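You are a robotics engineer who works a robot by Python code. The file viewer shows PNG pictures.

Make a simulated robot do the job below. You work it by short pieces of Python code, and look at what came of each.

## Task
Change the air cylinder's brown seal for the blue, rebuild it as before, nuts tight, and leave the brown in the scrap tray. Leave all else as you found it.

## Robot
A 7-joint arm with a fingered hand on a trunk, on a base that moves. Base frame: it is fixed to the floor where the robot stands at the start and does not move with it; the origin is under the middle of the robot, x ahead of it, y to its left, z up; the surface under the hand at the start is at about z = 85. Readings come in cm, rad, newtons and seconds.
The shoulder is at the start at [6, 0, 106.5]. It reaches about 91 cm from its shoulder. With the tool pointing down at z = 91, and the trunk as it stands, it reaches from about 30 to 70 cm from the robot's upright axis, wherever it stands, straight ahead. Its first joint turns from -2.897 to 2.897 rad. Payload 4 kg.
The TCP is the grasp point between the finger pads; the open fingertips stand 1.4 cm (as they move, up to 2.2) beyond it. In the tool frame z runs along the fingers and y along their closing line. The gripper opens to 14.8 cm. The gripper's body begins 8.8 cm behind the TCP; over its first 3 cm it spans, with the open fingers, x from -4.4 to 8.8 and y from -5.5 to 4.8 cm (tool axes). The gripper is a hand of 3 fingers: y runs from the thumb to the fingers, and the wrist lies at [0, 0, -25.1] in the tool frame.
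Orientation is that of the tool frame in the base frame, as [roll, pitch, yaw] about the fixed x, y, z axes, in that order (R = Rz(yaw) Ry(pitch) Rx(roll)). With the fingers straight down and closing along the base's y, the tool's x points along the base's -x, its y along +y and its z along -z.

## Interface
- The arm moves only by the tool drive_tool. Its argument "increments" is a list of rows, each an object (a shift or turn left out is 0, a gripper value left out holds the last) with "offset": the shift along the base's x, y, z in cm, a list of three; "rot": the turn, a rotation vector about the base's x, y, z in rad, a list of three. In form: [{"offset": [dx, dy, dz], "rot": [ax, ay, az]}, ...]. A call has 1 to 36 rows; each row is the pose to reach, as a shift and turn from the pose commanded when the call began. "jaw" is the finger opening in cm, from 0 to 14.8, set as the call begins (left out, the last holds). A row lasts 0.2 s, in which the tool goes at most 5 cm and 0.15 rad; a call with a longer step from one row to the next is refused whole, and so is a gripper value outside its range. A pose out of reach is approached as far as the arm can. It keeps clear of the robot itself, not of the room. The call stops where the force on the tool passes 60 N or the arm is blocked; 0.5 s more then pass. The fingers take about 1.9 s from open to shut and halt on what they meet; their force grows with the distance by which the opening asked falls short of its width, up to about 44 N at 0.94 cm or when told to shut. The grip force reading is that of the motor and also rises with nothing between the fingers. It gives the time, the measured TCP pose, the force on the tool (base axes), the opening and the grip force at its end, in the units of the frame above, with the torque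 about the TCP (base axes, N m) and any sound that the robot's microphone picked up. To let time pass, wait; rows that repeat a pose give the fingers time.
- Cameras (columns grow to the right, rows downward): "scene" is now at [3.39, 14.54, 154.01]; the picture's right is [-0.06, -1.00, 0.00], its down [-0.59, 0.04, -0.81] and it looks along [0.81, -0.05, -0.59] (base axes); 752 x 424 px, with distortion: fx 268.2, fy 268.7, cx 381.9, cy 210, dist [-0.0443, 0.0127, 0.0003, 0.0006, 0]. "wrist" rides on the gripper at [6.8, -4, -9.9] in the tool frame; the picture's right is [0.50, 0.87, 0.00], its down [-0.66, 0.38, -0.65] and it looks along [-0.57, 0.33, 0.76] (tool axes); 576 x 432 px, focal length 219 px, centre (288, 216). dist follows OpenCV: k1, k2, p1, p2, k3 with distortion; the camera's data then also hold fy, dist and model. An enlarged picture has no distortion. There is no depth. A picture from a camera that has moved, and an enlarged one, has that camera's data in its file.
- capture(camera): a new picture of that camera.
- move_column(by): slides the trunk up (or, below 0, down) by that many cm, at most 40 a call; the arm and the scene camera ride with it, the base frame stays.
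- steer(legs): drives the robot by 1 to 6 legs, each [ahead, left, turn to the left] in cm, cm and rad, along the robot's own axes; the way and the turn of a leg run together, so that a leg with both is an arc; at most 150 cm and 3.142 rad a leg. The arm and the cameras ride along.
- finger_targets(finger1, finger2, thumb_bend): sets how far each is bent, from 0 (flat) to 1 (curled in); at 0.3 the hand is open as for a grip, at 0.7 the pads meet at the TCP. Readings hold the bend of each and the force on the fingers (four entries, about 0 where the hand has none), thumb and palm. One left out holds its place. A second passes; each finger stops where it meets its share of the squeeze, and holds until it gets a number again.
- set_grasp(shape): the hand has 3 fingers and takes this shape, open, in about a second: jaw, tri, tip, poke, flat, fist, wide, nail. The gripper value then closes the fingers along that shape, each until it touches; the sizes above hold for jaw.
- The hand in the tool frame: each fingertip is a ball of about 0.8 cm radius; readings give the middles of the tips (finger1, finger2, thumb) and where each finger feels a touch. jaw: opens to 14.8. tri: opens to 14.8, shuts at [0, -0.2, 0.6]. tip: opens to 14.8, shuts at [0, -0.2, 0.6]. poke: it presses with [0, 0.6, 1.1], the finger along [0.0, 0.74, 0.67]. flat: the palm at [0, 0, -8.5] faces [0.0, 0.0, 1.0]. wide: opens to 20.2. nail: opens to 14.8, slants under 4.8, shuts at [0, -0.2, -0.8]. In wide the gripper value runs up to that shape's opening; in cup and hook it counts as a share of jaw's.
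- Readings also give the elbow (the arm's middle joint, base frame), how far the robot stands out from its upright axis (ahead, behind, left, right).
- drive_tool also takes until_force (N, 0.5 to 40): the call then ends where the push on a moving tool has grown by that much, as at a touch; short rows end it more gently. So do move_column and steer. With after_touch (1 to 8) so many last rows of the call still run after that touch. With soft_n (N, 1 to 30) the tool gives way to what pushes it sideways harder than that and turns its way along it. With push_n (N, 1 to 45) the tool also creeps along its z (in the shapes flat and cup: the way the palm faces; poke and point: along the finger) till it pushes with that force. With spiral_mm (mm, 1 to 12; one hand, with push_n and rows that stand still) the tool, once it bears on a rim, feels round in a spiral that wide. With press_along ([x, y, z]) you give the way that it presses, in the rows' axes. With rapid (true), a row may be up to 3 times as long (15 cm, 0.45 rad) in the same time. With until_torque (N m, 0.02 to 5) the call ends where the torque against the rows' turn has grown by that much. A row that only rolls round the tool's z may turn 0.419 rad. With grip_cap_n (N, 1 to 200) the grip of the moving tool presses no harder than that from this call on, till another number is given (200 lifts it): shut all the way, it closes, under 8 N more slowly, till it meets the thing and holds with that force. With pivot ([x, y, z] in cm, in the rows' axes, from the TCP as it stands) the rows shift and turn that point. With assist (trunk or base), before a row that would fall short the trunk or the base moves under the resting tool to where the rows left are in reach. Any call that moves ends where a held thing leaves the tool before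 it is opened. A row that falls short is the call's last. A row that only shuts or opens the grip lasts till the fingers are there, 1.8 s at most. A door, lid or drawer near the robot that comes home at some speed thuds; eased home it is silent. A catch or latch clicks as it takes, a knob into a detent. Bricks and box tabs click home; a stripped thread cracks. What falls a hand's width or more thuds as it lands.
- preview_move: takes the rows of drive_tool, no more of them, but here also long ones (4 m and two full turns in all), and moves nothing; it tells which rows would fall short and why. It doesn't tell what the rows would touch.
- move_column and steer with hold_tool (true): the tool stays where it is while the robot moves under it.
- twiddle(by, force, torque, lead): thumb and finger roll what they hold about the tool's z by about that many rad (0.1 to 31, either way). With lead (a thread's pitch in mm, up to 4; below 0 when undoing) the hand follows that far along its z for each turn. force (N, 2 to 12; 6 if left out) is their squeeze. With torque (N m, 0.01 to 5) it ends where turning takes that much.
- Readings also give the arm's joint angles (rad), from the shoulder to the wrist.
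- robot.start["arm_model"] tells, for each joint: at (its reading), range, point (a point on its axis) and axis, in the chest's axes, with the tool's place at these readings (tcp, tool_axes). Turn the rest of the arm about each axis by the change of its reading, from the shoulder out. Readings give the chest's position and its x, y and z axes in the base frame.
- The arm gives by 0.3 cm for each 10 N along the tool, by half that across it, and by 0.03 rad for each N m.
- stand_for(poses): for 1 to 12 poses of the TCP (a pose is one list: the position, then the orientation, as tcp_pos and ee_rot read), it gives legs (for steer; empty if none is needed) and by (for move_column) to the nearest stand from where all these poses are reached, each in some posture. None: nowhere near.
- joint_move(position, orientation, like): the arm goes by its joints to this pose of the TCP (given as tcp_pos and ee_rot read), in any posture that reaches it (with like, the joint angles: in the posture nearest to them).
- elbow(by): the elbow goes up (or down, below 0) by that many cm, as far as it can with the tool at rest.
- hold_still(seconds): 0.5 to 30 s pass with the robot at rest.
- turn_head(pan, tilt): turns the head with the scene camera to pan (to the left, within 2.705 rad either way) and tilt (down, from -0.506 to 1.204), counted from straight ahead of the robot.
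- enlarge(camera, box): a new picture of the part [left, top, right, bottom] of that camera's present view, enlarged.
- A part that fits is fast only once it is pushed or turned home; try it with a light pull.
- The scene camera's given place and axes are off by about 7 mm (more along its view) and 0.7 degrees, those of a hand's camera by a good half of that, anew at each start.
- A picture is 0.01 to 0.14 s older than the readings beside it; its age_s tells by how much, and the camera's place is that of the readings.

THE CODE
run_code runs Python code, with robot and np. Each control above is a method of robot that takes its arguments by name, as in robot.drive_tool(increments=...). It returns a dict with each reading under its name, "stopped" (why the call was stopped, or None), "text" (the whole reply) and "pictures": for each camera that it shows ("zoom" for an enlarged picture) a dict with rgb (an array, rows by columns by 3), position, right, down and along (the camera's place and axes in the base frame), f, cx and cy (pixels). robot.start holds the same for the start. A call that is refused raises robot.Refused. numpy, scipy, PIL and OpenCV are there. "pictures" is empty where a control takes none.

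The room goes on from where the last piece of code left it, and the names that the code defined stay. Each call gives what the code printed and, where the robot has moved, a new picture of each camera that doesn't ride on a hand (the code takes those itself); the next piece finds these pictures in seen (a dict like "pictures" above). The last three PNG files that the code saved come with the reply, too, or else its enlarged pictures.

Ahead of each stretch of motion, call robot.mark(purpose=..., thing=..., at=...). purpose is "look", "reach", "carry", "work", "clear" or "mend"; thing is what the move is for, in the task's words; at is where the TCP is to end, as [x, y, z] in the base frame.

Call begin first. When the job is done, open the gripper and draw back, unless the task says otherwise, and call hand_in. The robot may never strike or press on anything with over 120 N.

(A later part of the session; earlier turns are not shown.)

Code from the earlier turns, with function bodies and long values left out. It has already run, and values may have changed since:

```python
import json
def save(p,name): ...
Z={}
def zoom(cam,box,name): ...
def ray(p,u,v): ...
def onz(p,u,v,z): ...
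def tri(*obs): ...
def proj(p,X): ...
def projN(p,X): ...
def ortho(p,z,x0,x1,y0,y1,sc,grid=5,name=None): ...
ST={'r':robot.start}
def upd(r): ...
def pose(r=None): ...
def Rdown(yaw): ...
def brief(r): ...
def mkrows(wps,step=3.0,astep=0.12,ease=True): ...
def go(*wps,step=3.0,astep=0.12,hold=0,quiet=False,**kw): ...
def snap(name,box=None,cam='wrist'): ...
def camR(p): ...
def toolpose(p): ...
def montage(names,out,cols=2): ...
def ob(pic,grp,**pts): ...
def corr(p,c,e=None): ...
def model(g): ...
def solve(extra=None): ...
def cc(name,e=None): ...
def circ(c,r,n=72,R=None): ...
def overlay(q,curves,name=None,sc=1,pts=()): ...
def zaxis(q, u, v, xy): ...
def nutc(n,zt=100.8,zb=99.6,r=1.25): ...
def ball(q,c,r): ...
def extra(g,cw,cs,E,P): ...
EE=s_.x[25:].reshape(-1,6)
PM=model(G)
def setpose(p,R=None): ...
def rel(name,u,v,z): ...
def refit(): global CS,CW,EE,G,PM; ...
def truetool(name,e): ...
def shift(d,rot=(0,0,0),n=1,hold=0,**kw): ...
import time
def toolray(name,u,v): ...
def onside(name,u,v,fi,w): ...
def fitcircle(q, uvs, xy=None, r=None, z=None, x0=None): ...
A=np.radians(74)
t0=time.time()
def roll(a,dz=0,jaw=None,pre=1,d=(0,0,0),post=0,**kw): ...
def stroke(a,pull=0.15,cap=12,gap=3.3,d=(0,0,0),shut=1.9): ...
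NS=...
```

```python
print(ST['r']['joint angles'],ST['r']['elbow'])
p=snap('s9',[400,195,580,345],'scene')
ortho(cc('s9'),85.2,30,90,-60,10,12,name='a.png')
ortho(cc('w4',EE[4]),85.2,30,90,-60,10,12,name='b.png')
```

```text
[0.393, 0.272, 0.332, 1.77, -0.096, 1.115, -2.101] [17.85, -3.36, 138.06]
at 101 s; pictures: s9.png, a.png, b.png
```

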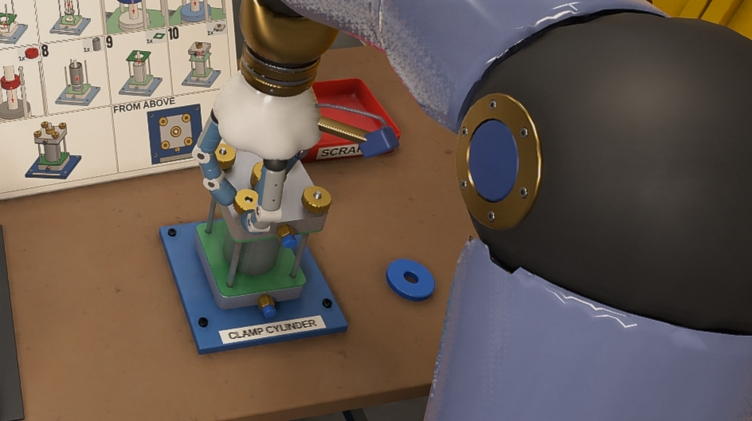

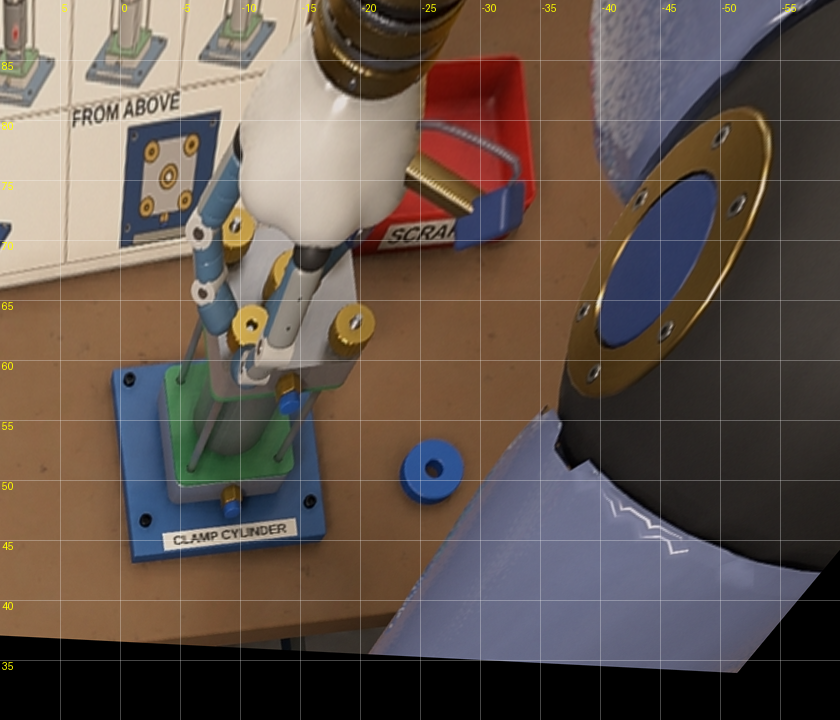

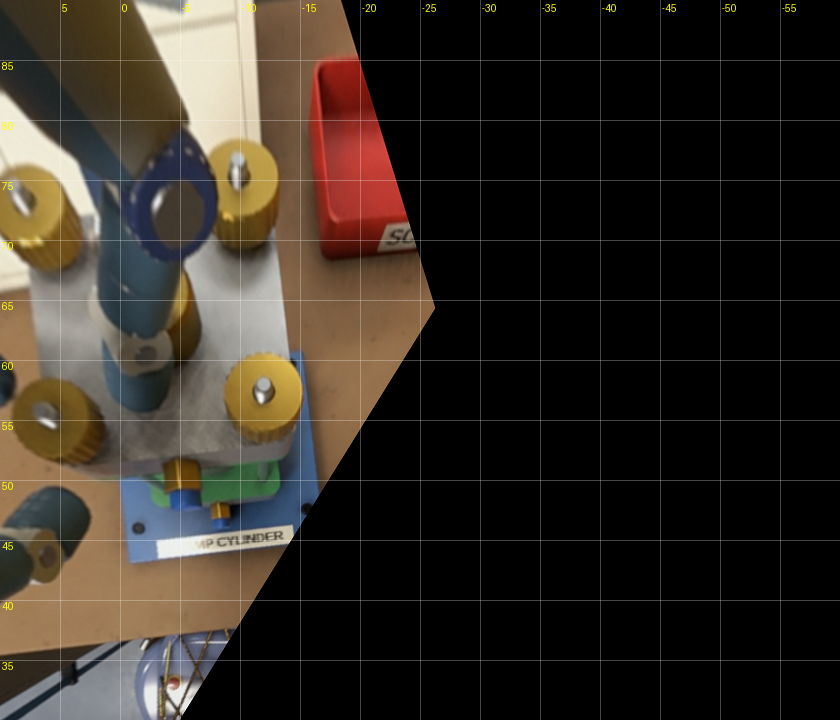

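```python
robot.mark(purpose='carry',thing='near left nut',at=[63.5,-28,86.6])
r=shift([0,0,2.0],n=3,until_force=5)
snap('w10_n1',[240,130,350,235])
```

```text
t 102.9 pos [48.41, -4.82, 103.25] rot [3.14, -0.001, -2.647] F [0.4, 0.1, 0.1] T [-0.06, 0.02, -0.02] gap 1.66 ff 12.0 [0.1, 0.1, 0.0, 0.0, 0.0, 0.0] stop stopped in row 3: the force on the tool changed by as much as was asked; the commanded pose now lies on the row's line, as far along as the tool got
at 103 s; pictures: scene, w10_n1.png
```

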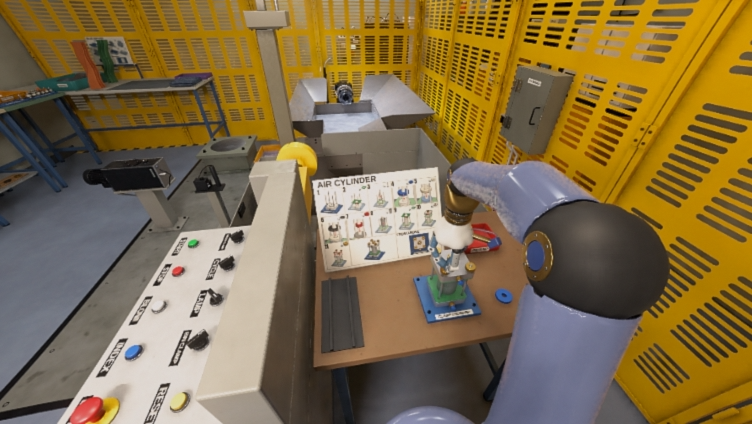

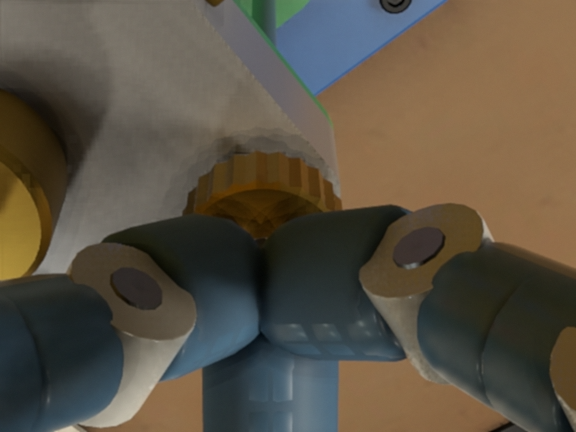

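```python
print(r['text'])
snap('s10',[435,245,485,295],'scene')
robot.mark(purpose='mend',thing='near left nut',at=[48.5,-4.85,101.5])
r=shift([0,0,0],jaw=3.6)
snap('w11_n1',[250,150,330,215]); snap('w11_n2',[140,50,240,125])
```

```text
time: 102.9
tcp_pos: [48.41, -4.82, 103.25]
ee_rot: [3.14, -0.001, -2.647]
ft_force: [0.4, 0.1, 0.1]
torque: [-0.06, 0.02, -0.02]
finger_gap: 1.66
finger_force: 12.0
shape: tip
bend: [0.72, 0.72, 0.66]
finger forces: [0.1, 0.1, 0.0, 0.0, 0.0, 0.0]
fingertips: [[0.74, 0.16, 0.06], [-0.55, 0.3, 0.14], [-0.06, -0.94, 0.24]]
joint angles: [0.394, 0.255, 0.333, 1.751, -0.087, 1.152, -2.103]
elbow: [17.41, -3.39, 138.18]
joints allow a turn about the tool's z of: [5.236, -1.745]
trunk travel left (down, up): [-50.0, 9.0]
robot x, y, heading: [-0.09, 0.24, -0.003]
stands out: [53.2, 28.5, 32.8, 26.1]
chest position: [0.02, 0.05, 106.49]
chest axes: [[1.0, -0.0001, 0.0], [0.0001, 1.0, 0.0], [0.0, 0.0, 1.0]]
head pan, tilt: [-0.059, 0.632]
stopped in row 3: the force on the tool changed by as much as was asked; the commanded pose now lies on the row's line, as far along as the tool got
t 103.7 pos [48.26, -4.87, 103.3] rot [3.141, -0.002, -2.643] F [-0.4, 0.1, 0.3] T [-0.01, 0.02, 0.01] gap 3.49 ff 0.0 [0.0, 0.1, 0.0, 0.0, 0.0, 0.0] stop None
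at 104 s; pictures: scene, s10.png, w11_n1.png, w11_n2.png
```

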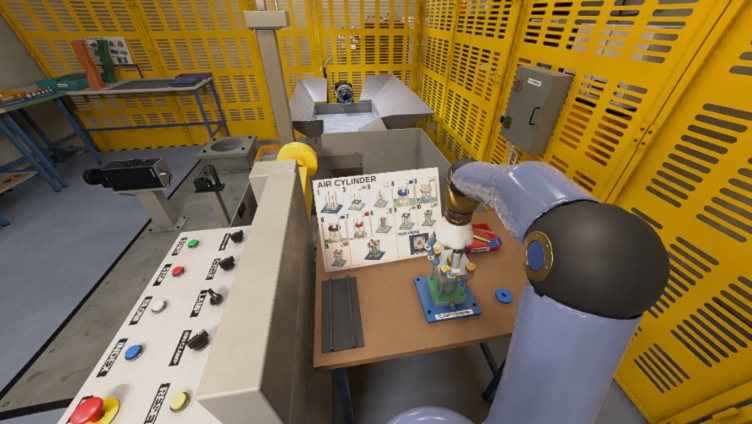

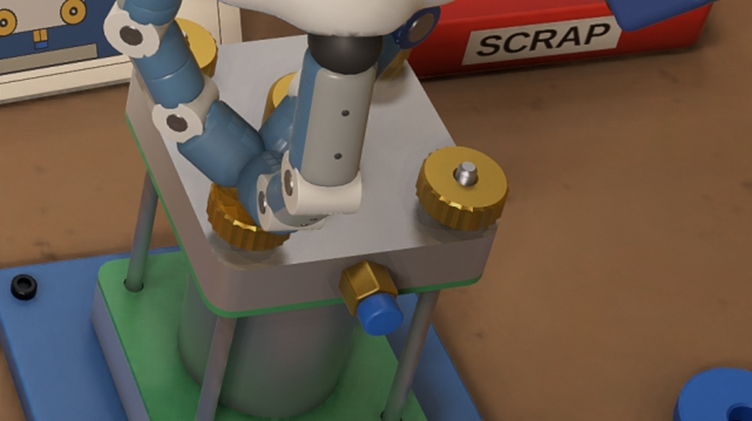

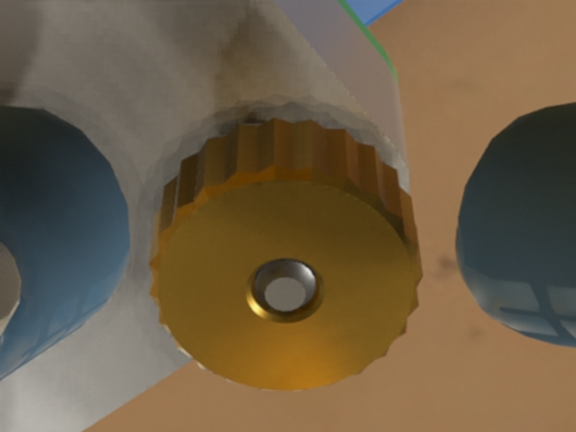

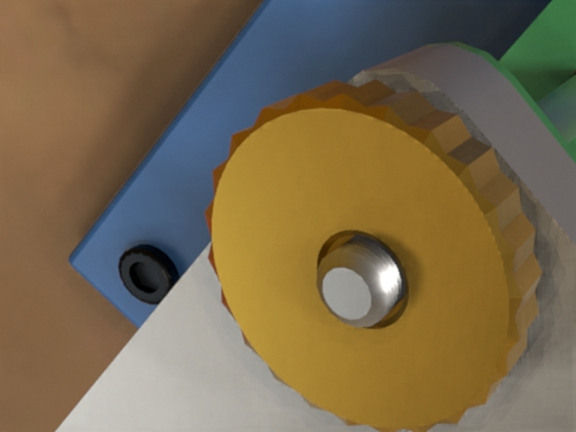

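```python
def nutrel(name,uvs,r=1.245):
    q=cc(name); pt,Rt=toolpose(Z[name]); (c,rr,z),f=fitcircle(q,uvs,r=r,x0=[pt[0],pt[1],pt[2]-0.5]); return np.r_[c,z]-pt,f
print(rel('w11_n1',285,294,101.456), toolpose(Z['w11_n1'])[0])
r=shift([0.08,0,-2.0],rot=(0,0,-0.6),n=5)
snap('w12_n1',[250,165,335,235])
r=roll(0.6,jaw=1.9,grip_cap_n=12,dz=0.3,post=2); print(r['text'])
snap('w13_n1',[250,165,335,235]); montage(['w12_n1','w13_n1'],'a.png')
```

```text
(array([ 48.549,  -4.793, 101.456]), array([ 0.088, -0.009, -1.765])) [ 48.461  -4.783 103.221]
t 105.3 pos [48.58, -4.95, 101.09] rot [3.139, 0.0, 3.036] F [-1.3, 0.1, 0.4] T [-0.03, 0.0, 0.0] gap 3.49 ff 0.1 [0.0, 0.0, 0.0, 0.0, 0.1, 0.0] stop None
time: 107.2
tcp_pos: [48.56, -4.86, 101.52]
ee_rot: [3.14, 0.004, -2.64]
ft_force: [0.7, 1.5, -0.1]
mean force: [0.44, 1.35, -1.37]
torque: [0.01, -0.02, -0.03]
finger_gap: 2.46
finger_force: 8.9
shape: tip
bend: [0.63, 0.66, 0.64]
finger forces: [10.0, 5.7, 0.0, 0.0, 8.5, 0.1]
fingertips: [[1.76, 1.08, 0.64], [-1.38, 0.8, 0.43], [0.08, -1.76, 0.51]]
touch: [[1.32, 0.83, 0.59], [-1.02, 0.48, 0.42], [0.16, -1.26, 0.51]]
joint angles: [0.394, 0.279, 0.332, 1.777, -0.096, 1.101, -2.103]
elbow: [18.08, -3.63, 137.82]
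joints allow a turn about the tool's z of: [6.109, -1.745]
trunk travel left (down, up): [-50.0, 9.0]
robot x, y, heading: [-0.09, 0.24, -0.003]
stands out: [53.5, 28.5, 32.8, 26.1]
chest position: [0.03, 0.07, 106.49]
chest axes: [[1.0, 0.0001, -0.0001], [-0.0001, 1.0, -0.0002], [0.0001, 0.0002, 1.0]]
head pan, tilt: [-0.059, 0.632]
at 107 s; pictures: scene, w12_n1.png, w13_n1.png, a.png
```

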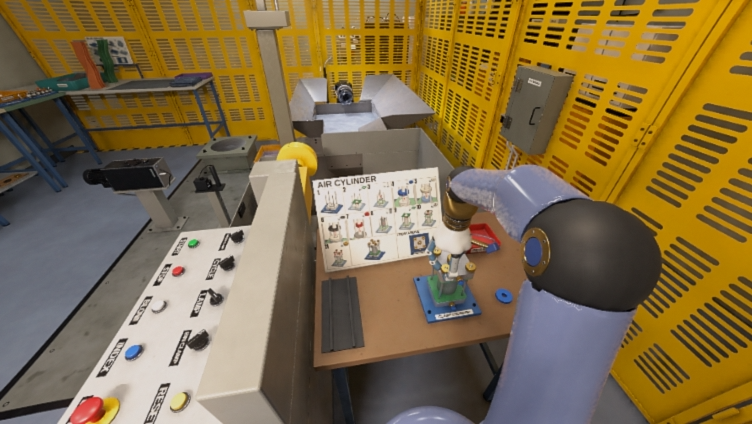

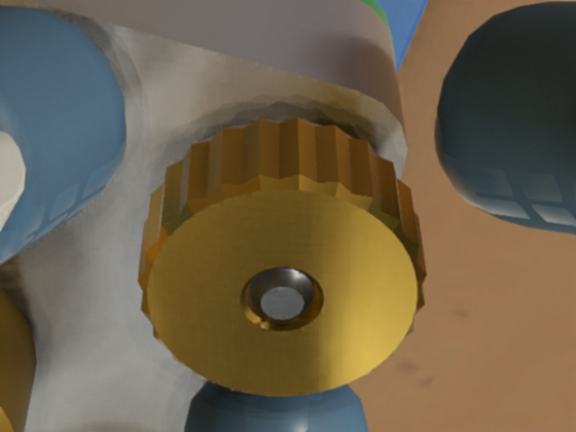

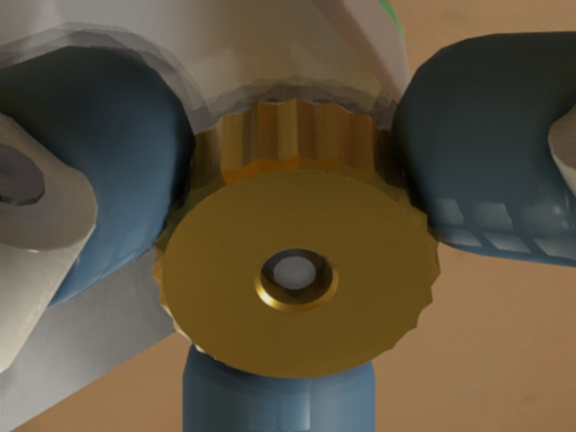

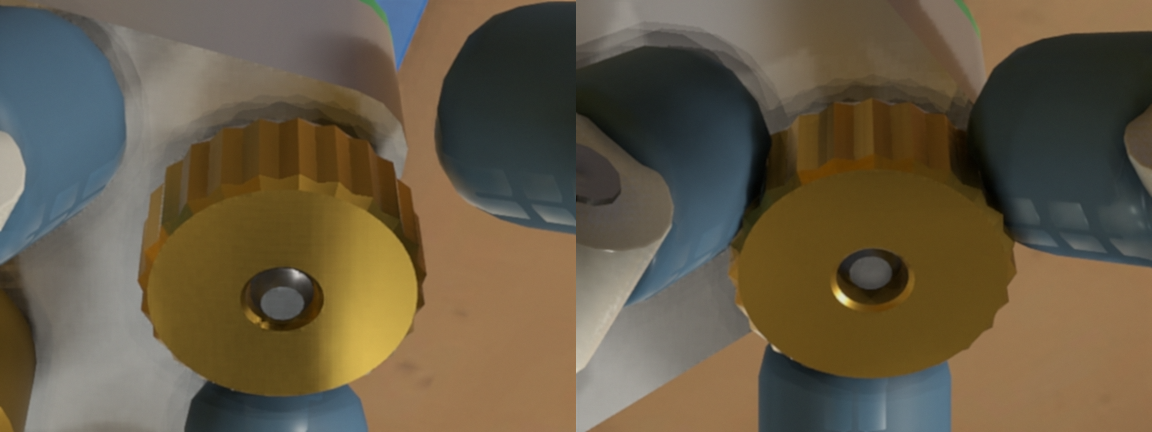

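```python
def mf(r):
    t=r['text']; i=t.find('mean force'); return np.array(json.loads(t[i:].split(':')[1].split('\n')[0])) if i>=0 else None
def st(r): print('mean',mf(r),'tips',r['fingertips'],'touch',r.get('touch'))
r=shift([-0.12,0.05,0.4],n=2,hold=3); st(r); snap('w14_n1',[250,165,335,235])
montage(['w13_n1','w14_n1'],'a.png')
```

```text
t 108.3 pos [48.44, -4.75, 101.87] rot [3.141, 0.006, -2.64] F [4.1, 2.8, -2.3] T [-0.01, -0.01, -0.01] gap 2.53 ff 11.5 [10.8, 6.9, 0.0, 0.1, 11.7, 0.0] stop None
mean [ 3.99  2.08 -1.88] tips [[1.7, 1.02, 0.48], [-1.38, 0.94, 0.42], [-0.01, -1.94, 0.62]] touch [[1.19, 0.66, 0.53], [-0.91, 0.48, 0.37], [0.2, -1.45, 0.47]]
at 108 s; pictures: scene, w14_n1.png, a.png
```

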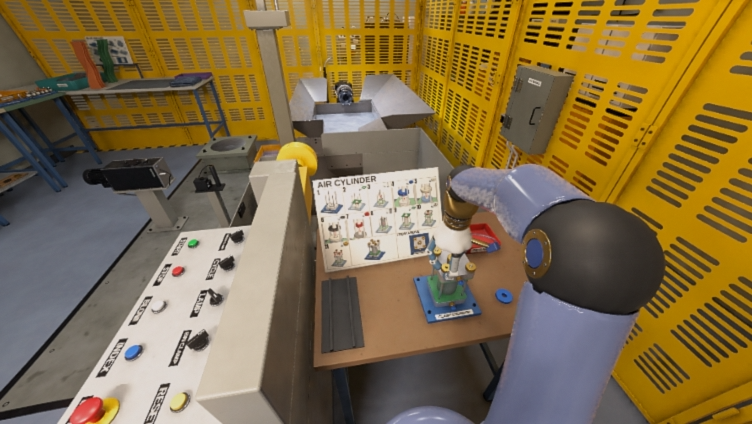

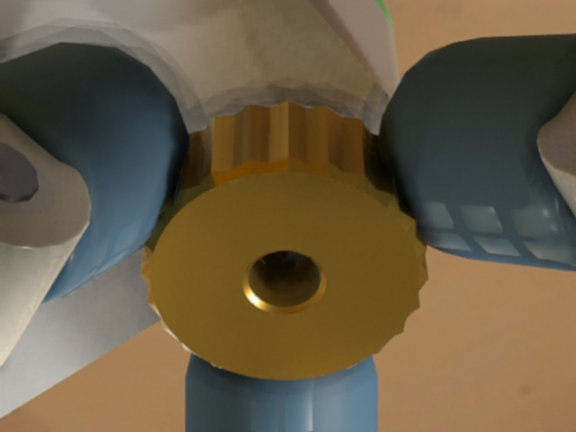

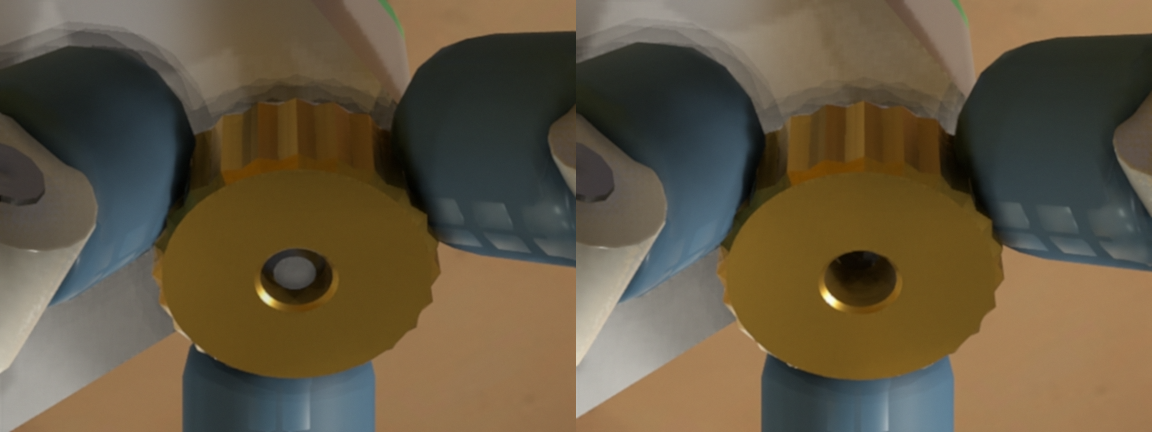

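```python
r=shift([0.12,0.06,0.4],n=2,hold=3); st(r); snap('w15_n1',[250,165,335,235])
if r['finger_gap']>2.1 and r['finger forces'][0]>3 and mf(r)[2]>-4:
    r=shift([0,0,0.8],n=3,hold=3); st(r)
snap('w16_n1',[250,165,335,235])
montage(['w15_n1','w16_n1'],'a.png')
```

```text
t 109.4 pos [48.6, -4.68, 102.39] rot [3.14, 0.004, -2.641] F [0.5, 0.5, -0.3] T [0.01, -0.02, -0.02] gap 2.53 ff 8.2 [8.7, 2.9, 0.0, 0.0, 9.3, 0.0] stop None
mean [ 0.69  0.47 -0.73] tips [[1.73, 0.86, 0.45], [-1.36, 0.9, 0.53], [-0.01, -1.94, 0.62]] touch [[1.32, 0.55, 0.51], [-0.91, 0.55, 0.49], [0.24, -1.43, 0.45]]
t 110.7 pos [48.54, -4.68, 103.01] rot [3.14, 0.004, -2.641] F [-0.5, 0.4, -0.4] T [-0.04, 0.0, -0.02] gap 2.54 ff 7.9 [8.7, 2.6, 0.1, 0.1, 9.2, 0.0] stop None
mean [ 0.01 -0.43 -0.31] tips [[1.73, 0.86, 0.45], [-1.5, 0.83, 0.5], [-0.01, -1.94, 0.62]] touch [[1.28, 0.58, 0.46], [-1.02, 0.56, 0.51], [0.17, -1.32, 0.5]]
at 111 s; pictures: scene, w15_n1.png, w16_n1.png, a.png
```

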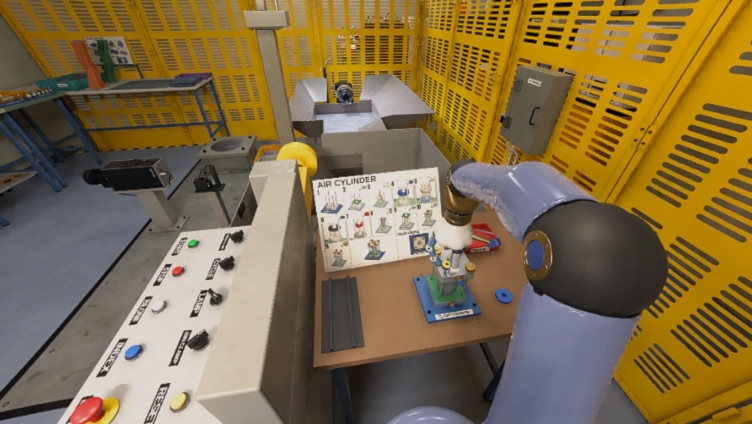

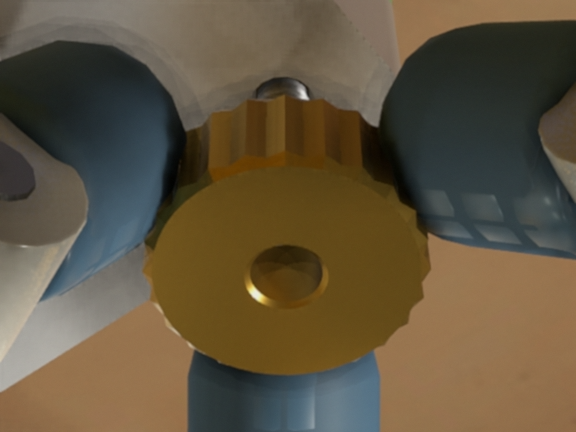

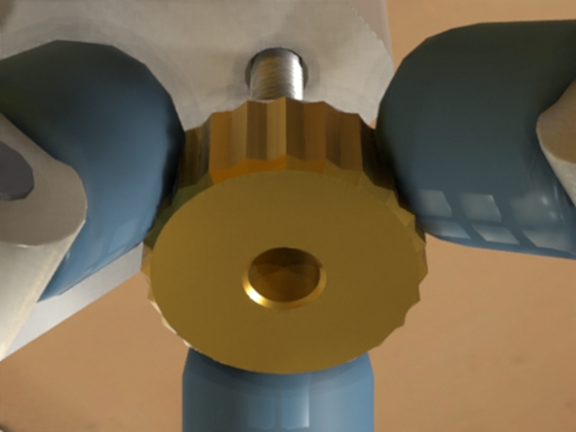

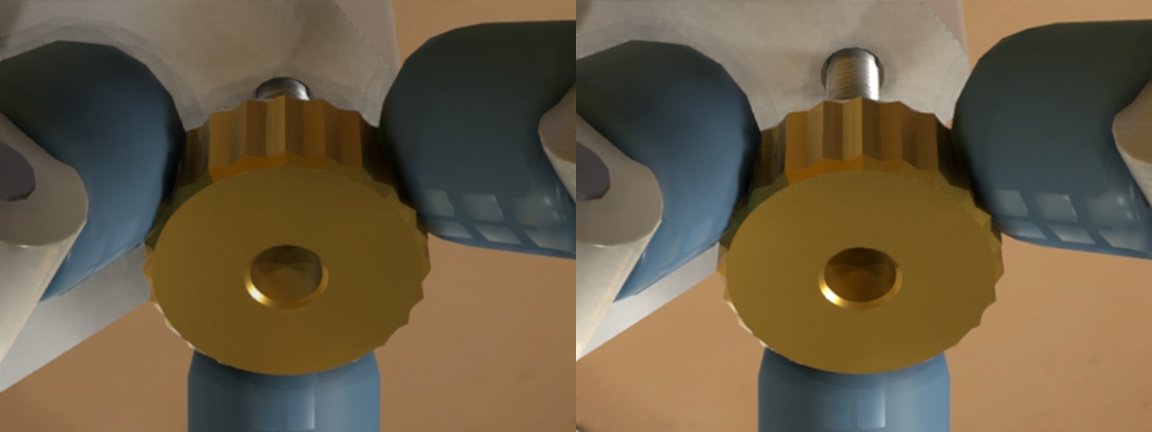

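```python
robot.mark(purpose='carry',thing='near left nut',at=[63.5,-28,86.6])
r=shift([0,0,0.6],n=2,hold=2,jaw=0,grip_cap_n=18); st(r); snap('w17_n1',[250,165,335,235])
montage(['w16_n1','w17_n1'],'a.png')
```

```text
t 111.6 pos [48.45, -4.83, 103.77] rot [3.14, 0.004, -2.641] F [0.1, 0.1, -0.5] T [0.03, -0.02, 0.01] gap 2.49 ff 12.2 [12.5, 6.2, 0.0, 0.1, 13.2, 0.0] stop None
mean [-0.07  0.28 -0.66] tips [[1.64, 0.93, 0.6], [-1.37, 0.77, 0.4], [-0.01, -1.94, 0.62]] touch [[1.24, 0.61, 0.48], [-1.0, 0.44, 0.38], [0.12, -1.49, 0.54]]
at 112 s; pictures: scene, w17_n1.png, a.png
```

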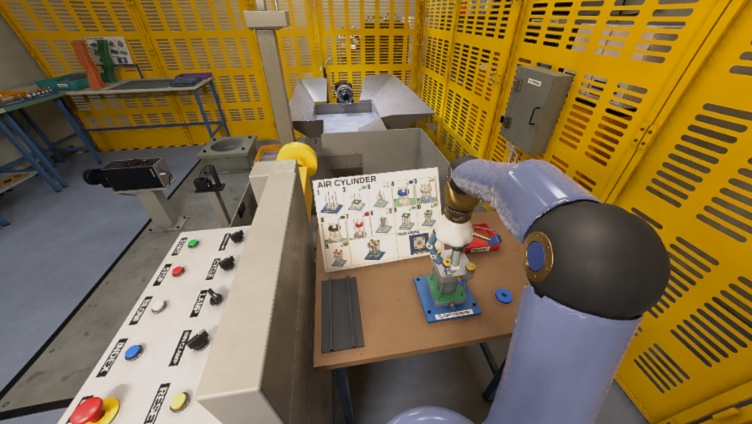

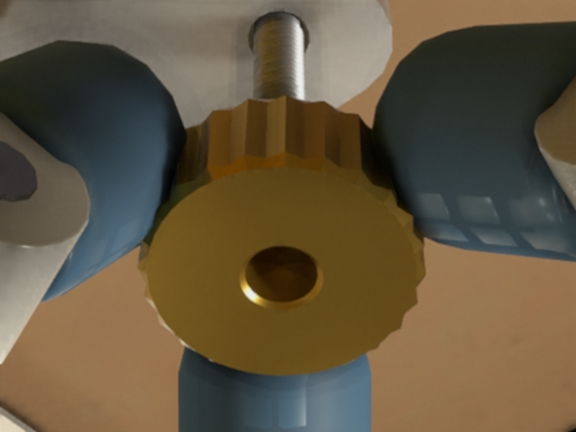

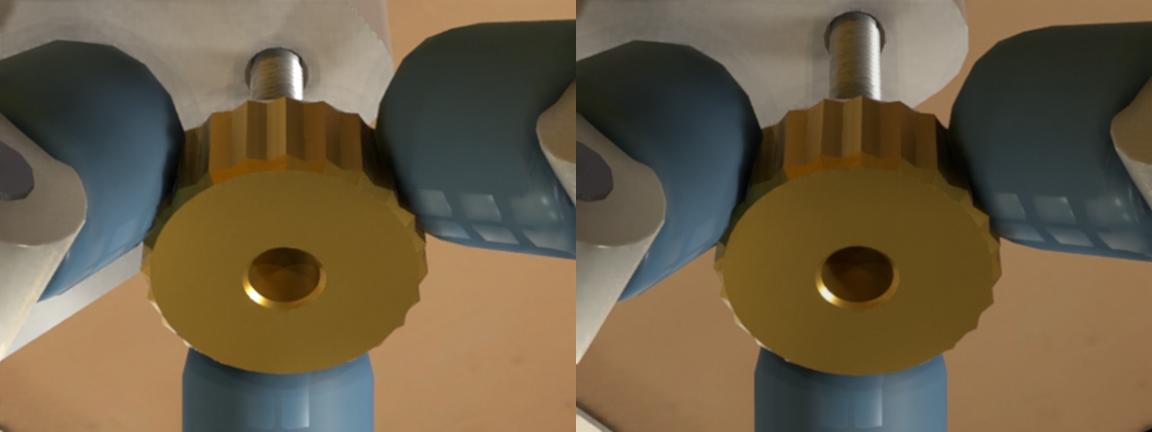

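```python
def smooth(wps,vmax=3.5,astep=0.13,rad=3.0,acc=1.2):
    # corner-rounded path with eased speed -> rows
    p0,R0=pose(); P=[p0];Rs=[R0]
    for w in wps:
        if isinstance(w,tuple): p,R=w
        else: p,R=w,None
        P.append(np.array(p,float)); Rs.append(R if R is not None else Rs[-1])
    Q=[np.r_[p-p0,(R*R0.inv()).as_rotvec()*vmax/astep] for p,R in zip(P,Rs)]
    D=[Q[0]]
    for i in range(1,len(Q)-1):
        a,b,c=Q[i-1],Q[i],Q[i+1]; la=np.linalg.norm(b-a);lc=np.linalg.norm(c-b); rr=min(rad,la/2,lc/2)
        s=b+(a-b)/la*rr; e=b+(c-b)/lc*rr
        for t in np.linspace(0,1,9): D.append((1-t)**2*s+2*t*(1-t)*b+t*t*e)
    D.append(Q[-1]); D=np.array(D); S=np.r_[0,np.cumsum(np.linalg.norm(np.diff(D,axis=0),axis=1))]; L=S[-1]
    n=1
    while True:
        v=np.array([min(vmax,acc*(k+0.7),acc*(n-k-0.3)) for k in range(n)])
        if v.sum()>=L: break
        n+=1
    s=np.cumsum(v)*L/v.sum(); X=np.stack([np.interp(s,S,D[:,j]) for j in range(6)],1)
    return [{'offset':[float(x) for x in q[:3]],'rot':[float(x) for x in q[3:]*astep/vmax]} for q in X]
def fly(*wps,vmax=3.5,astep=0.13,rad=3.0,acc=1.2,hold=0,pre=0,**kw):
    rows=[{'offset':[0,0,0],'rot':[0,0,0]}]*pre+smooth(wps,vmax,astep,rad,acc); rows+=[rows[-1]]*hold
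    r=upd(robot.drive_tool(increments=rows,**kw)); brief(r); return r
def down(dz,f=2.5,step=0.3,**kw):
    return shift([0,0,-dz],n=int(np.ceil(dz/step)),until_force=f,**kw)
NP={'NL':[63.5,-28.0],'NR':[59,-28.0],'FR':[63.5,-23.0],'FL':[59,-23.0]}
r=fly([48.5,-4.85,107.5],([60,-23.5,107.0],Rdown(0)),([63.5,-28,97],Rdown(-15)),([63.5,-28,87.8],Rdown(-15)))
r=down(2.0); st(r); snap('w18'); print(toolpose(Z['w18'])[0])
```

```text
t 115.7 pos [63.68, -27.88, 87.38] rot [-3.14, -0.006, 2.882] F [-0.1, 1.0, -0.3] T [0.04, -0.03, 0.0] gap 2.53 ff 12.2 [13.4, 5.5, 0.0, 0.1, 14.1, 0.0] stop None
t 117.4 pos [63.55, -28.08, 86.44] rot [-3.14, -0.004, 2.882] F [0.2, 0.2, 1.6] T [-0.03, -0.03, 0.01] gap 2.55 ff 15.2 [15.7, 7.2, 0.1, 0.0, 17.5, 0.0] stop stopped in row 6: the force on the tool changed by as much as was asked; the commanded pose now lies on the row's line, as far along as the tool got
mean None tips [[1.64, 0.93, 0.6], [-1.54, 0.77, 0.33], [-0.07, -1.81, 0.47]] touch [[1.32, 0.64, 0.52], [-0.97, 0.59, 0.38], [0.11, -1.45, 0.59]]
[ 63.733 -28.094  86.439]
at 117 s; pictures: scene, w18.png
```

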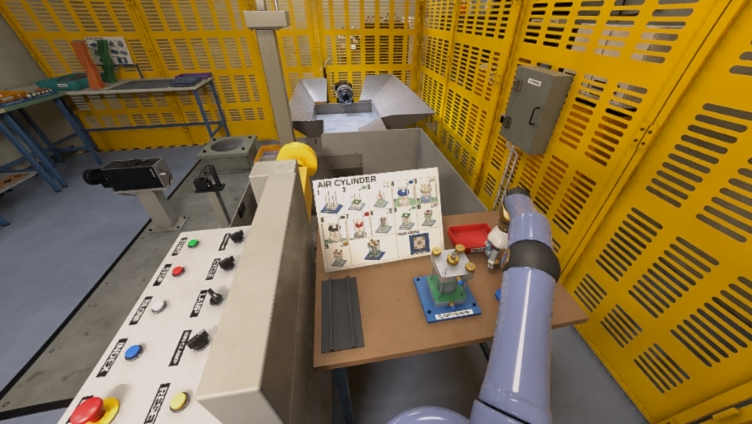

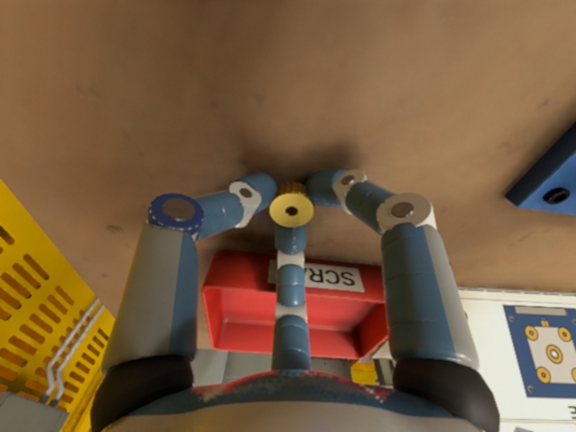

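```python
NP['NL']=[63.6,-28.08,-15]
robot.mark(purpose='clear',thing='near left nut',at=[63.5,-28,90])
r=shift([0,0,0.15],jaw=3.8)
robot.mark(purpose='reach',thing='near right nut',at=[49.35,-11.75,101.25])
r=fly([63.0,-27.5,98],([58,-22,107],Rdown(-45)),([49.35,-11.75,107],Rdown(-75)),([49.35,-11.75,103.3],Rdown(-75)))
snap('w19'); snap('w19_n',[250,150,330,215])
```

```text
t 118.1 pos [63.56, -28.03, 86.56] rot [-3.14, -0.004, 2.882] F [-0.2, 0.3, 0.6] T [0.02, 0.0, -0.01] gap 2.84 ff 0.0 [0.4, 0.1, 0.1, 0.0, 0.4, 0.1] stop None
t 122.2 pos [49.36, -11.57, 103.46] rot [-3.138, 0.001, 1.826] F [0.3, 0.8, -0.1] T [0.01, -0.04, 0.01] gap 3.77 ff 0.1 [0.0, 0.1, 0.0, 0.0, 0.0, 0.0] stop None
at 122 s; pictures: scene, w19.png, w19_n.png
```

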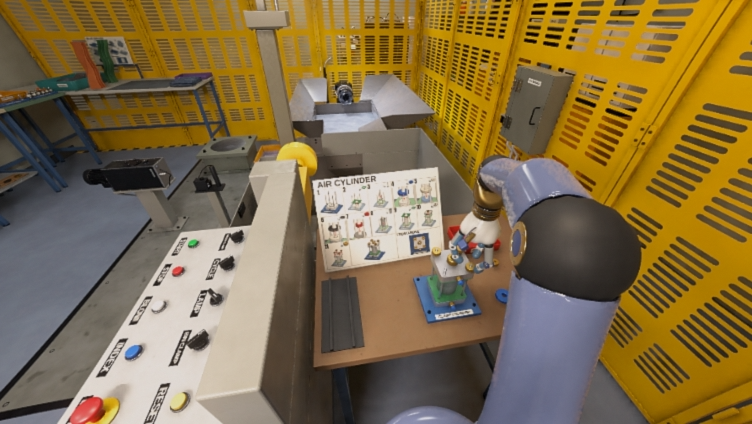

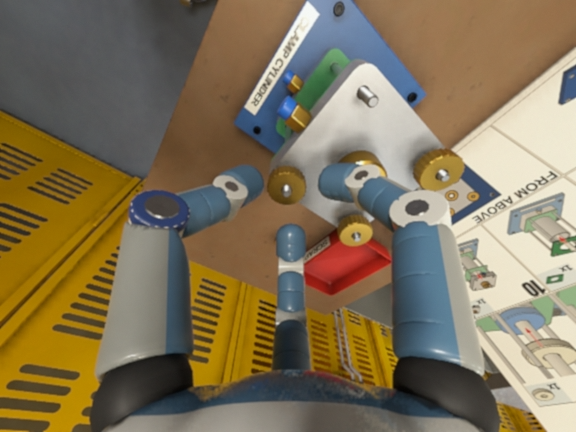

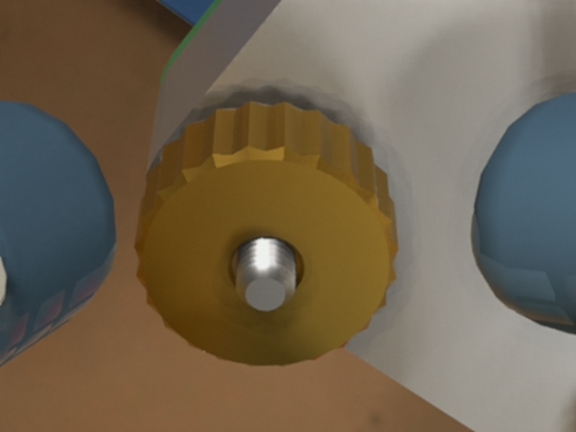

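```python
snap('w19_b',[225,0,385,150]); snap('w19_1',[335,68,415,128]); snap('w19_3',[400,140,480,200]); snap('w19_4',[320,205,400,265])
montage(['w19_b','w19_1','w19_3','w19_4'],'a.png')
```

```text
at 122 s; pictures: w19_3.png, w19_4.png, a.png
```

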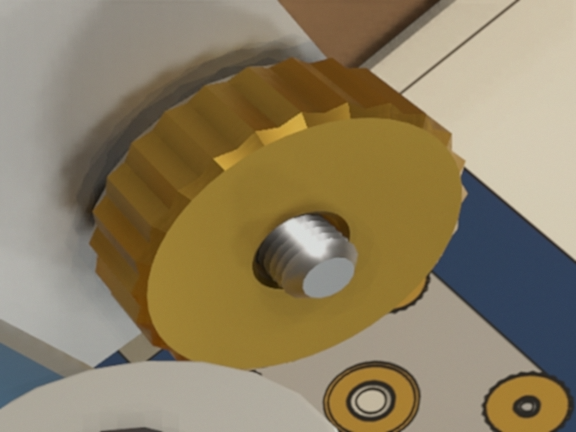

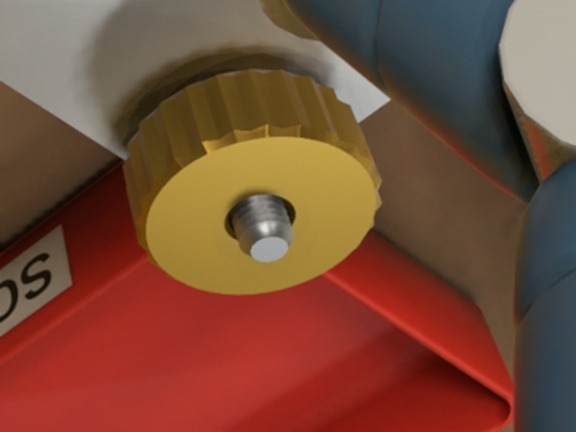

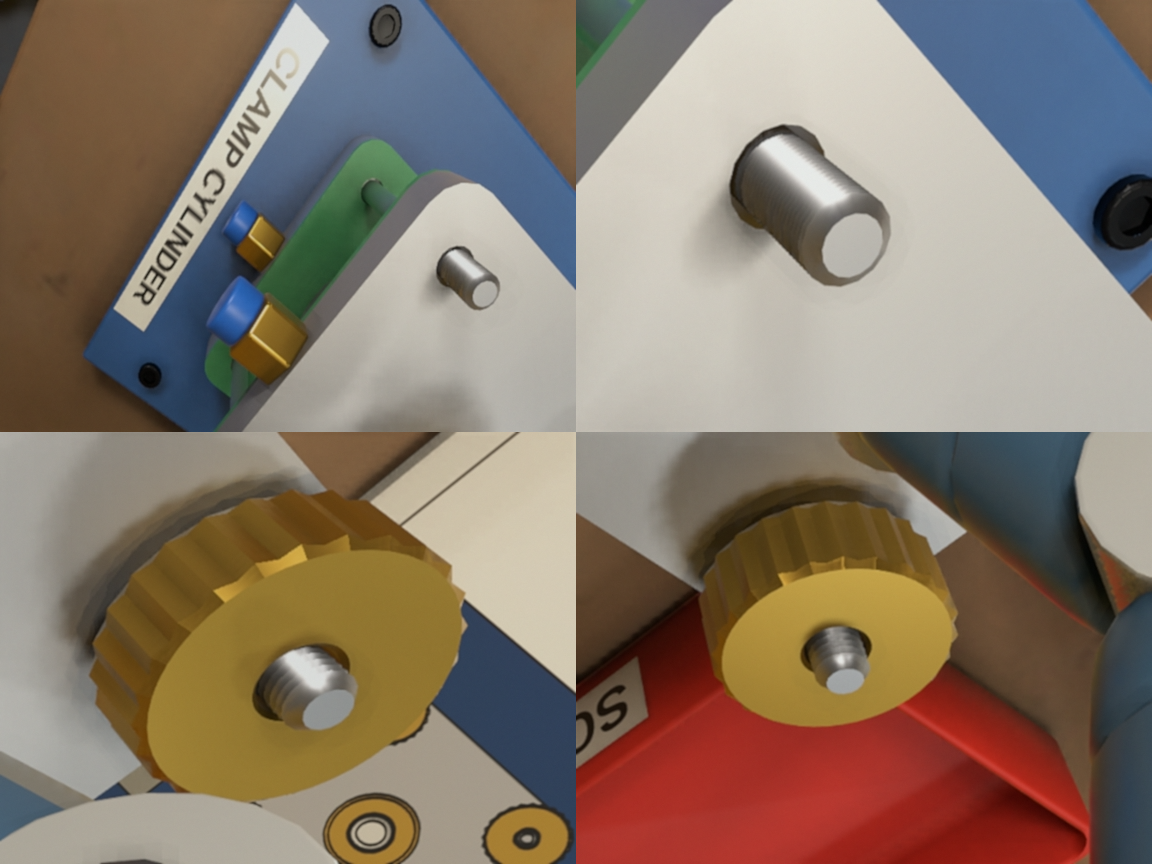

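```python
ob('w19_b',5,bNL=(386,25),bNR=(149,376),lNL=(296,3),lFL=(329,41),lNR=(113,309),lFR=(144,332)); ob('w19_1',5,tNL=(277,245)); ob('w19_3',5,tFL=(328,277)); ob('w19_4',5,tFR=(269,249)); ob('w19_n',5,tNR=(265,293))
refit(); tp=truetool('w19',EE[5]); print(tp[0],tp[1].as_euler('xyz'),'offset',PM['tNR']-tp[0])
q=cc('w19_1',EE[5]); print('head top',zaxis(q,202,177,PM['tNL']))
```

```text
44.64362227001526
187
[ 52.231  -8.012   0.113   3.477 101.533   5.801   6.763  86.564  -8.278  -6.888   5.472  86.331   0.047]
[-0.072 -0.18  -0.101  0.001 -0.011  0.001]
[[ 0.077 -0.087  0.027 -0.001 -0.001 -0.002]
 [-0.013  0.038  0.047  0.001 -0.001  0.001]
 [-0.096 -0.006 -0.053 -0.    -0.001  0.001]
 [ 0.017  0.105  0.069 -0.    -0.    -0.001]
 [-0.081 -0.083 -0.102 -0.001  0.001  0.001]
 [ 0.099  0.039  0.007  0.001 -0.     0.001]]
{'tNL': array([ 48.384,  -4.952, 101.533]), 'tNR': array([ 49.171, -11.86 , 101.533]), 'tFL': array([ 55.292,  -4.165, 101.533]), 'tFR': array([ 56.079, -11.073, 101.533])}
[ 49.334 -11.668 103.378] [-3.138  0.001  1.826] offset [-0.163 -0.192 -1.845]
head top (np.float64(99.50509466361595), np.float64(0.0030950676347436205))
at 122 s; pictures: none, as the robot has not moved
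```

```python
_extra0=extra
def extra(g,cw,cs,E,P): return _extra0(g,cw,cs,E,P)+[(g[3]-3.5)/0.004]
refit(); tp=truetool('w19',EE[5]); off=PM['tNR']-tp[0]; print(tp[0],'offset',off)
print('w4 offset',PM['tNL']-truetool('w4',EE[4])[0])
```

```text
45.40851004119769
188
[ 52.284  -8.017   0.114   3.499 101.461   5.823   6.793  86.444  -8.329  -6.932   5.496  86.211   0.029]
[-0.07  -0.191 -0.119  0.    -0.011  0.001]
[[ 0.069 -0.068  0.047 -0.001 -0.    -0.002]
 [-0.019  0.04   0.074  0.001 -0.001  0.001]
 [-0.098 -0.007 -0.057 -0.    -0.001  0.001]
 [ 0.017  0.101  0.049 -0.    -0.001 -0.001]
 [-0.071 -0.099 -0.121 -0.001  0.002  0.001]
 [ 0.105  0.037  0.002  0.001 -0.     0.001]]
{'tNL': array([ 48.411,  -4.937, 101.461]), 'tNR': array([ 49.204, -11.889, 101.461]), 'tFL': array([ 55.363,  -4.144, 101.461]), 'tFR': array([ 56.156, -11.097, 101.461])}
[ 49.341 -11.671 103.374] offset [-0.137 -0.219 -1.913]
w4 offset [-0.038 -0.151  0.342]
at 122 s; pictures: none, as the robot has not moved
```

```python
A=np.radians(76)
def undo(n=20,verbose=False):
    r=roll(A,jaw=0,grip_cap_n=30,dz=0.01); print('first',r['ft_force'],r['torque'],r['finger_gap'],r['finger forces'],r['stopped'])
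    snap('u1',[250,165,335,235])
    for i in range(1,n+4):
        last=i>=n-1
        r1=roll(-A,jaw=3.3,dz=-0.25 if i>=n else 0)
        r=roll(A,jaw=0,grip_cap_n=14,dz=0.26 if last else 0.01,post=2 if last else 0)
        if verbose or last or r1['stopped'] or r['stopped'] or max(r1['finger forces'])>1: print(i,r['time'],r['tcp_pos'],r['ft_force'],r['torque'][2],r['finger_gap'],r['finger forces'],r1['finger forces'],r1['stopped'],r['stopped'],mf(r))
        if r1['stopped'] or r['stopped']: break
        if last and mf(r)[2]>-2.0: break
    snap('u2',[250,165,335,235]); montage(['u1','u2'],'a.png'); st(r)
    return r
r=shift([-0.13,-0.19,-2.22],rot=(0,0,-0.015),n=3,jaw=3.4)
robot.mark(purpose='work',thing='near right nut',at=[49.2,-11.87,101.4])
r=undo(verbose=True)
```

```text
t 123.3 pos [49.09, -11.91, 101.17] rot [-3.14, 0.001, 1.811] F [-0.6, -0.1, 0.3] T [-0.02, 0.03, -0.02] gap 3.49 ff 0.0 [0.0, 0.0, 0.0, 0.0, 0.0, 0.1] stop None
first [2.9, -5.3, 0.7] [-0.04, 0.02, -0.01] 2.31 [26.1, 26.6, 0.0, 0.0, 26.7, 0.1] None
1 130.8 [49.22, -11.88, 101.16] [-0.6, -0.2, 1.4] -0.03 2.3 [12.1, 12.9, 0.0, 0.1, 11.9, 0.0] [0.1, 0.0, 0.1, 0.0, 0.0, 0.0] None None None
2 135.6 [49.25, -11.91, 101.12] [-0.6, -0.3, 0.5] -0.03 2.28 [11.7, 12.7, 0.0, 0.0, 11.5, 0.0] [0.1, 0.1, 0.1, 0.0, 0.0, 0.1] None None None
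3 140.1 [49.16, -11.9, 101.31] [-1.1, 0.1, 0.3] -0.02 2.27 [12.2, 12.2, 0.1, 0.0, 11.4, 0.0] [0.0, 0.1, 0.1, 0.0, 0.0, 0.0] None None None
4 144.4 [49.18, -11.87, 101.31] [2.1, -0.6, 0.5] -0.05 2.39 [11.2, 12.9, 0.0, 0.1, 10.6, 0.0] [0.1, 0.0, 0.0, 0.0, 0.0, 0.0] None None None
5 148.9 [49.14, -11.9, 101.3] [1.2, -0.8, -0.8] -0.03 2.15 [12.4, 14.1, 0.1, 0.0, 12.0, 0.1] [0.0, 0.0, 0.1, 0.0, 0.1, 0.0] None None None
6 153.2 [49.18, -11.85, 101.37] [0.3, -0.4, -0.5] -0.03 2.32 [12.7, 12.3, 0.0, 0.0, 11.4, 0.1] [0.1, 0.0, 0.0, 0.1, 0.0, 0.0] None None None
7 157.6 [49.34, -11.98, 101.24] [0.7, -0.7, 0.9] -0.05 2.11 [13.2, 12.5, 0.0, 0.1, 12.9, 0.1] [0.0, 0.0, 0.1, 0.1, 0.1, 0.0] None None None
8 161.8 [49.31, -11.92, 101.33] [-1.2, 0.2, -0.3] -0.02 2.09 [13.0, 12.0, 0.0, 0.0, 11.7, 0.0] [0.0, 0.0, 0.0, 0.0, 0.0, 0.1] None None None
9 167.1 [49.27, -11.85, 101.33] [-0.6, -0.9, 0.8] -0.02 2.2 [12.6, 12.8, 0.1, 0.0, 12.2, 0.0] [0.0, 0.1, 0.0, 0.0, 0.0, 0.0] None None None
10 171.4 [49.28, -11.76, 101.2] [-3.6, 0.4, -0.4] 0.0 2.25 [13.7, 9.7, 0.0, 0.0, 11.2, 0.1] [0.0, 0.1, 0.1, 0.0, 0.0, 0.0] None None None
11 176.1 [49.32, -11.93, 101.23] [-1.5, 0.8, -2.1] -0.01 2.25 [12.9, 11.0, 0.0, 0.1, 12.7, 0.0] [0.1, 0.0, 0.0, 0.1, 0.1, 0.0] None None None
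12 180.8 [49.35, -11.86, 101.23] [1.3, 2.3, 2.7] -0.03 2.43 [14.4, 11.5, 0.0, 0.0, 11.7, 0.1] [0.1, 0.1, 0.1, 0.0, 0.0, 0.0] None None None
13 185.1 [49.28, -11.74, 101.11] [0.2, 0.0, 0.5] -0.02 2.16 [12.7, 11.9, 0.0, 0.0, 13.1, 0.0] [0.0, 0.0, 0.2, 0.1, 0.0, 0.0] None None None
14 189.0 [49.21, -11.92, 101.2] [2.9, -0.7, 1.7] -0.04 2.32 [12.8, 12.7, 0.0, 0.0, 12.7, 0.0] [0.0, 0.1, 0.0, 0.0, 0.0, 0.0] None None None
15 193.2 [49.17, -11.89, 101.16] [-0.5, 1.2, -0.1] -0.02 2.34 [13.0, 12.5, 0.0, 0.0, 10.7, 0.1] [0.1, 0.0, 0.0, 0.0, 0.0, 0.0] None None None
16 197.1 [49.34, -11.88, 101.22] [-1.6, -0.4, -1.0] -0.05 2.2 [12.5, 12.4, 0.0, 0.0, 12.4, 0.1] [0.0, 0.1, 0.0, 0.0, 0.0, 0.1] None None None
17 201.5 [49.26, -11.75, 101.3] [0.6, 0.8, 0.7] -0.03 2.19 [14.0, 12.9, 0.0, 0.0, 13.3, 0.0] [0.1, 0.0, 0.0, 0.0, 0.1, 0.0] None None None
18 205.9 [49.28, -11.76, 101.27] [3.5, -0.1, 0.3] -0.04 2.08 [12.9, 11.8, 0.0, 0.0, 13.9, 0.0] [0.0, 0.0, 0.0, 0.1, 0.0, 0.1] None None None
19 210.5 [49.26, -11.86, 101.59] [-0.1, -0.5, 0.1] -0.01 2.15 [9.8, 9.7, 0.0, 0.0, 10.5, 0.0] [0.0, 0.0, 0.0, 0.0, 0.0, 0.1] None None [-0.43 -1.18 -0.39]
mean [-0.43 -1.18 -0.39] tips [[1.7, 0.91, 0.47], [-1.66, 1.03, 0.57], [0.04, -1.75, 0.57]] touch [[1.21, 0.68, 0.54], [-1.05, 0.6, 0.5], [0.04, -1.2, 0.59]]
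at 211 s; pictures: scene, u1.png, u2.png, a.png
```

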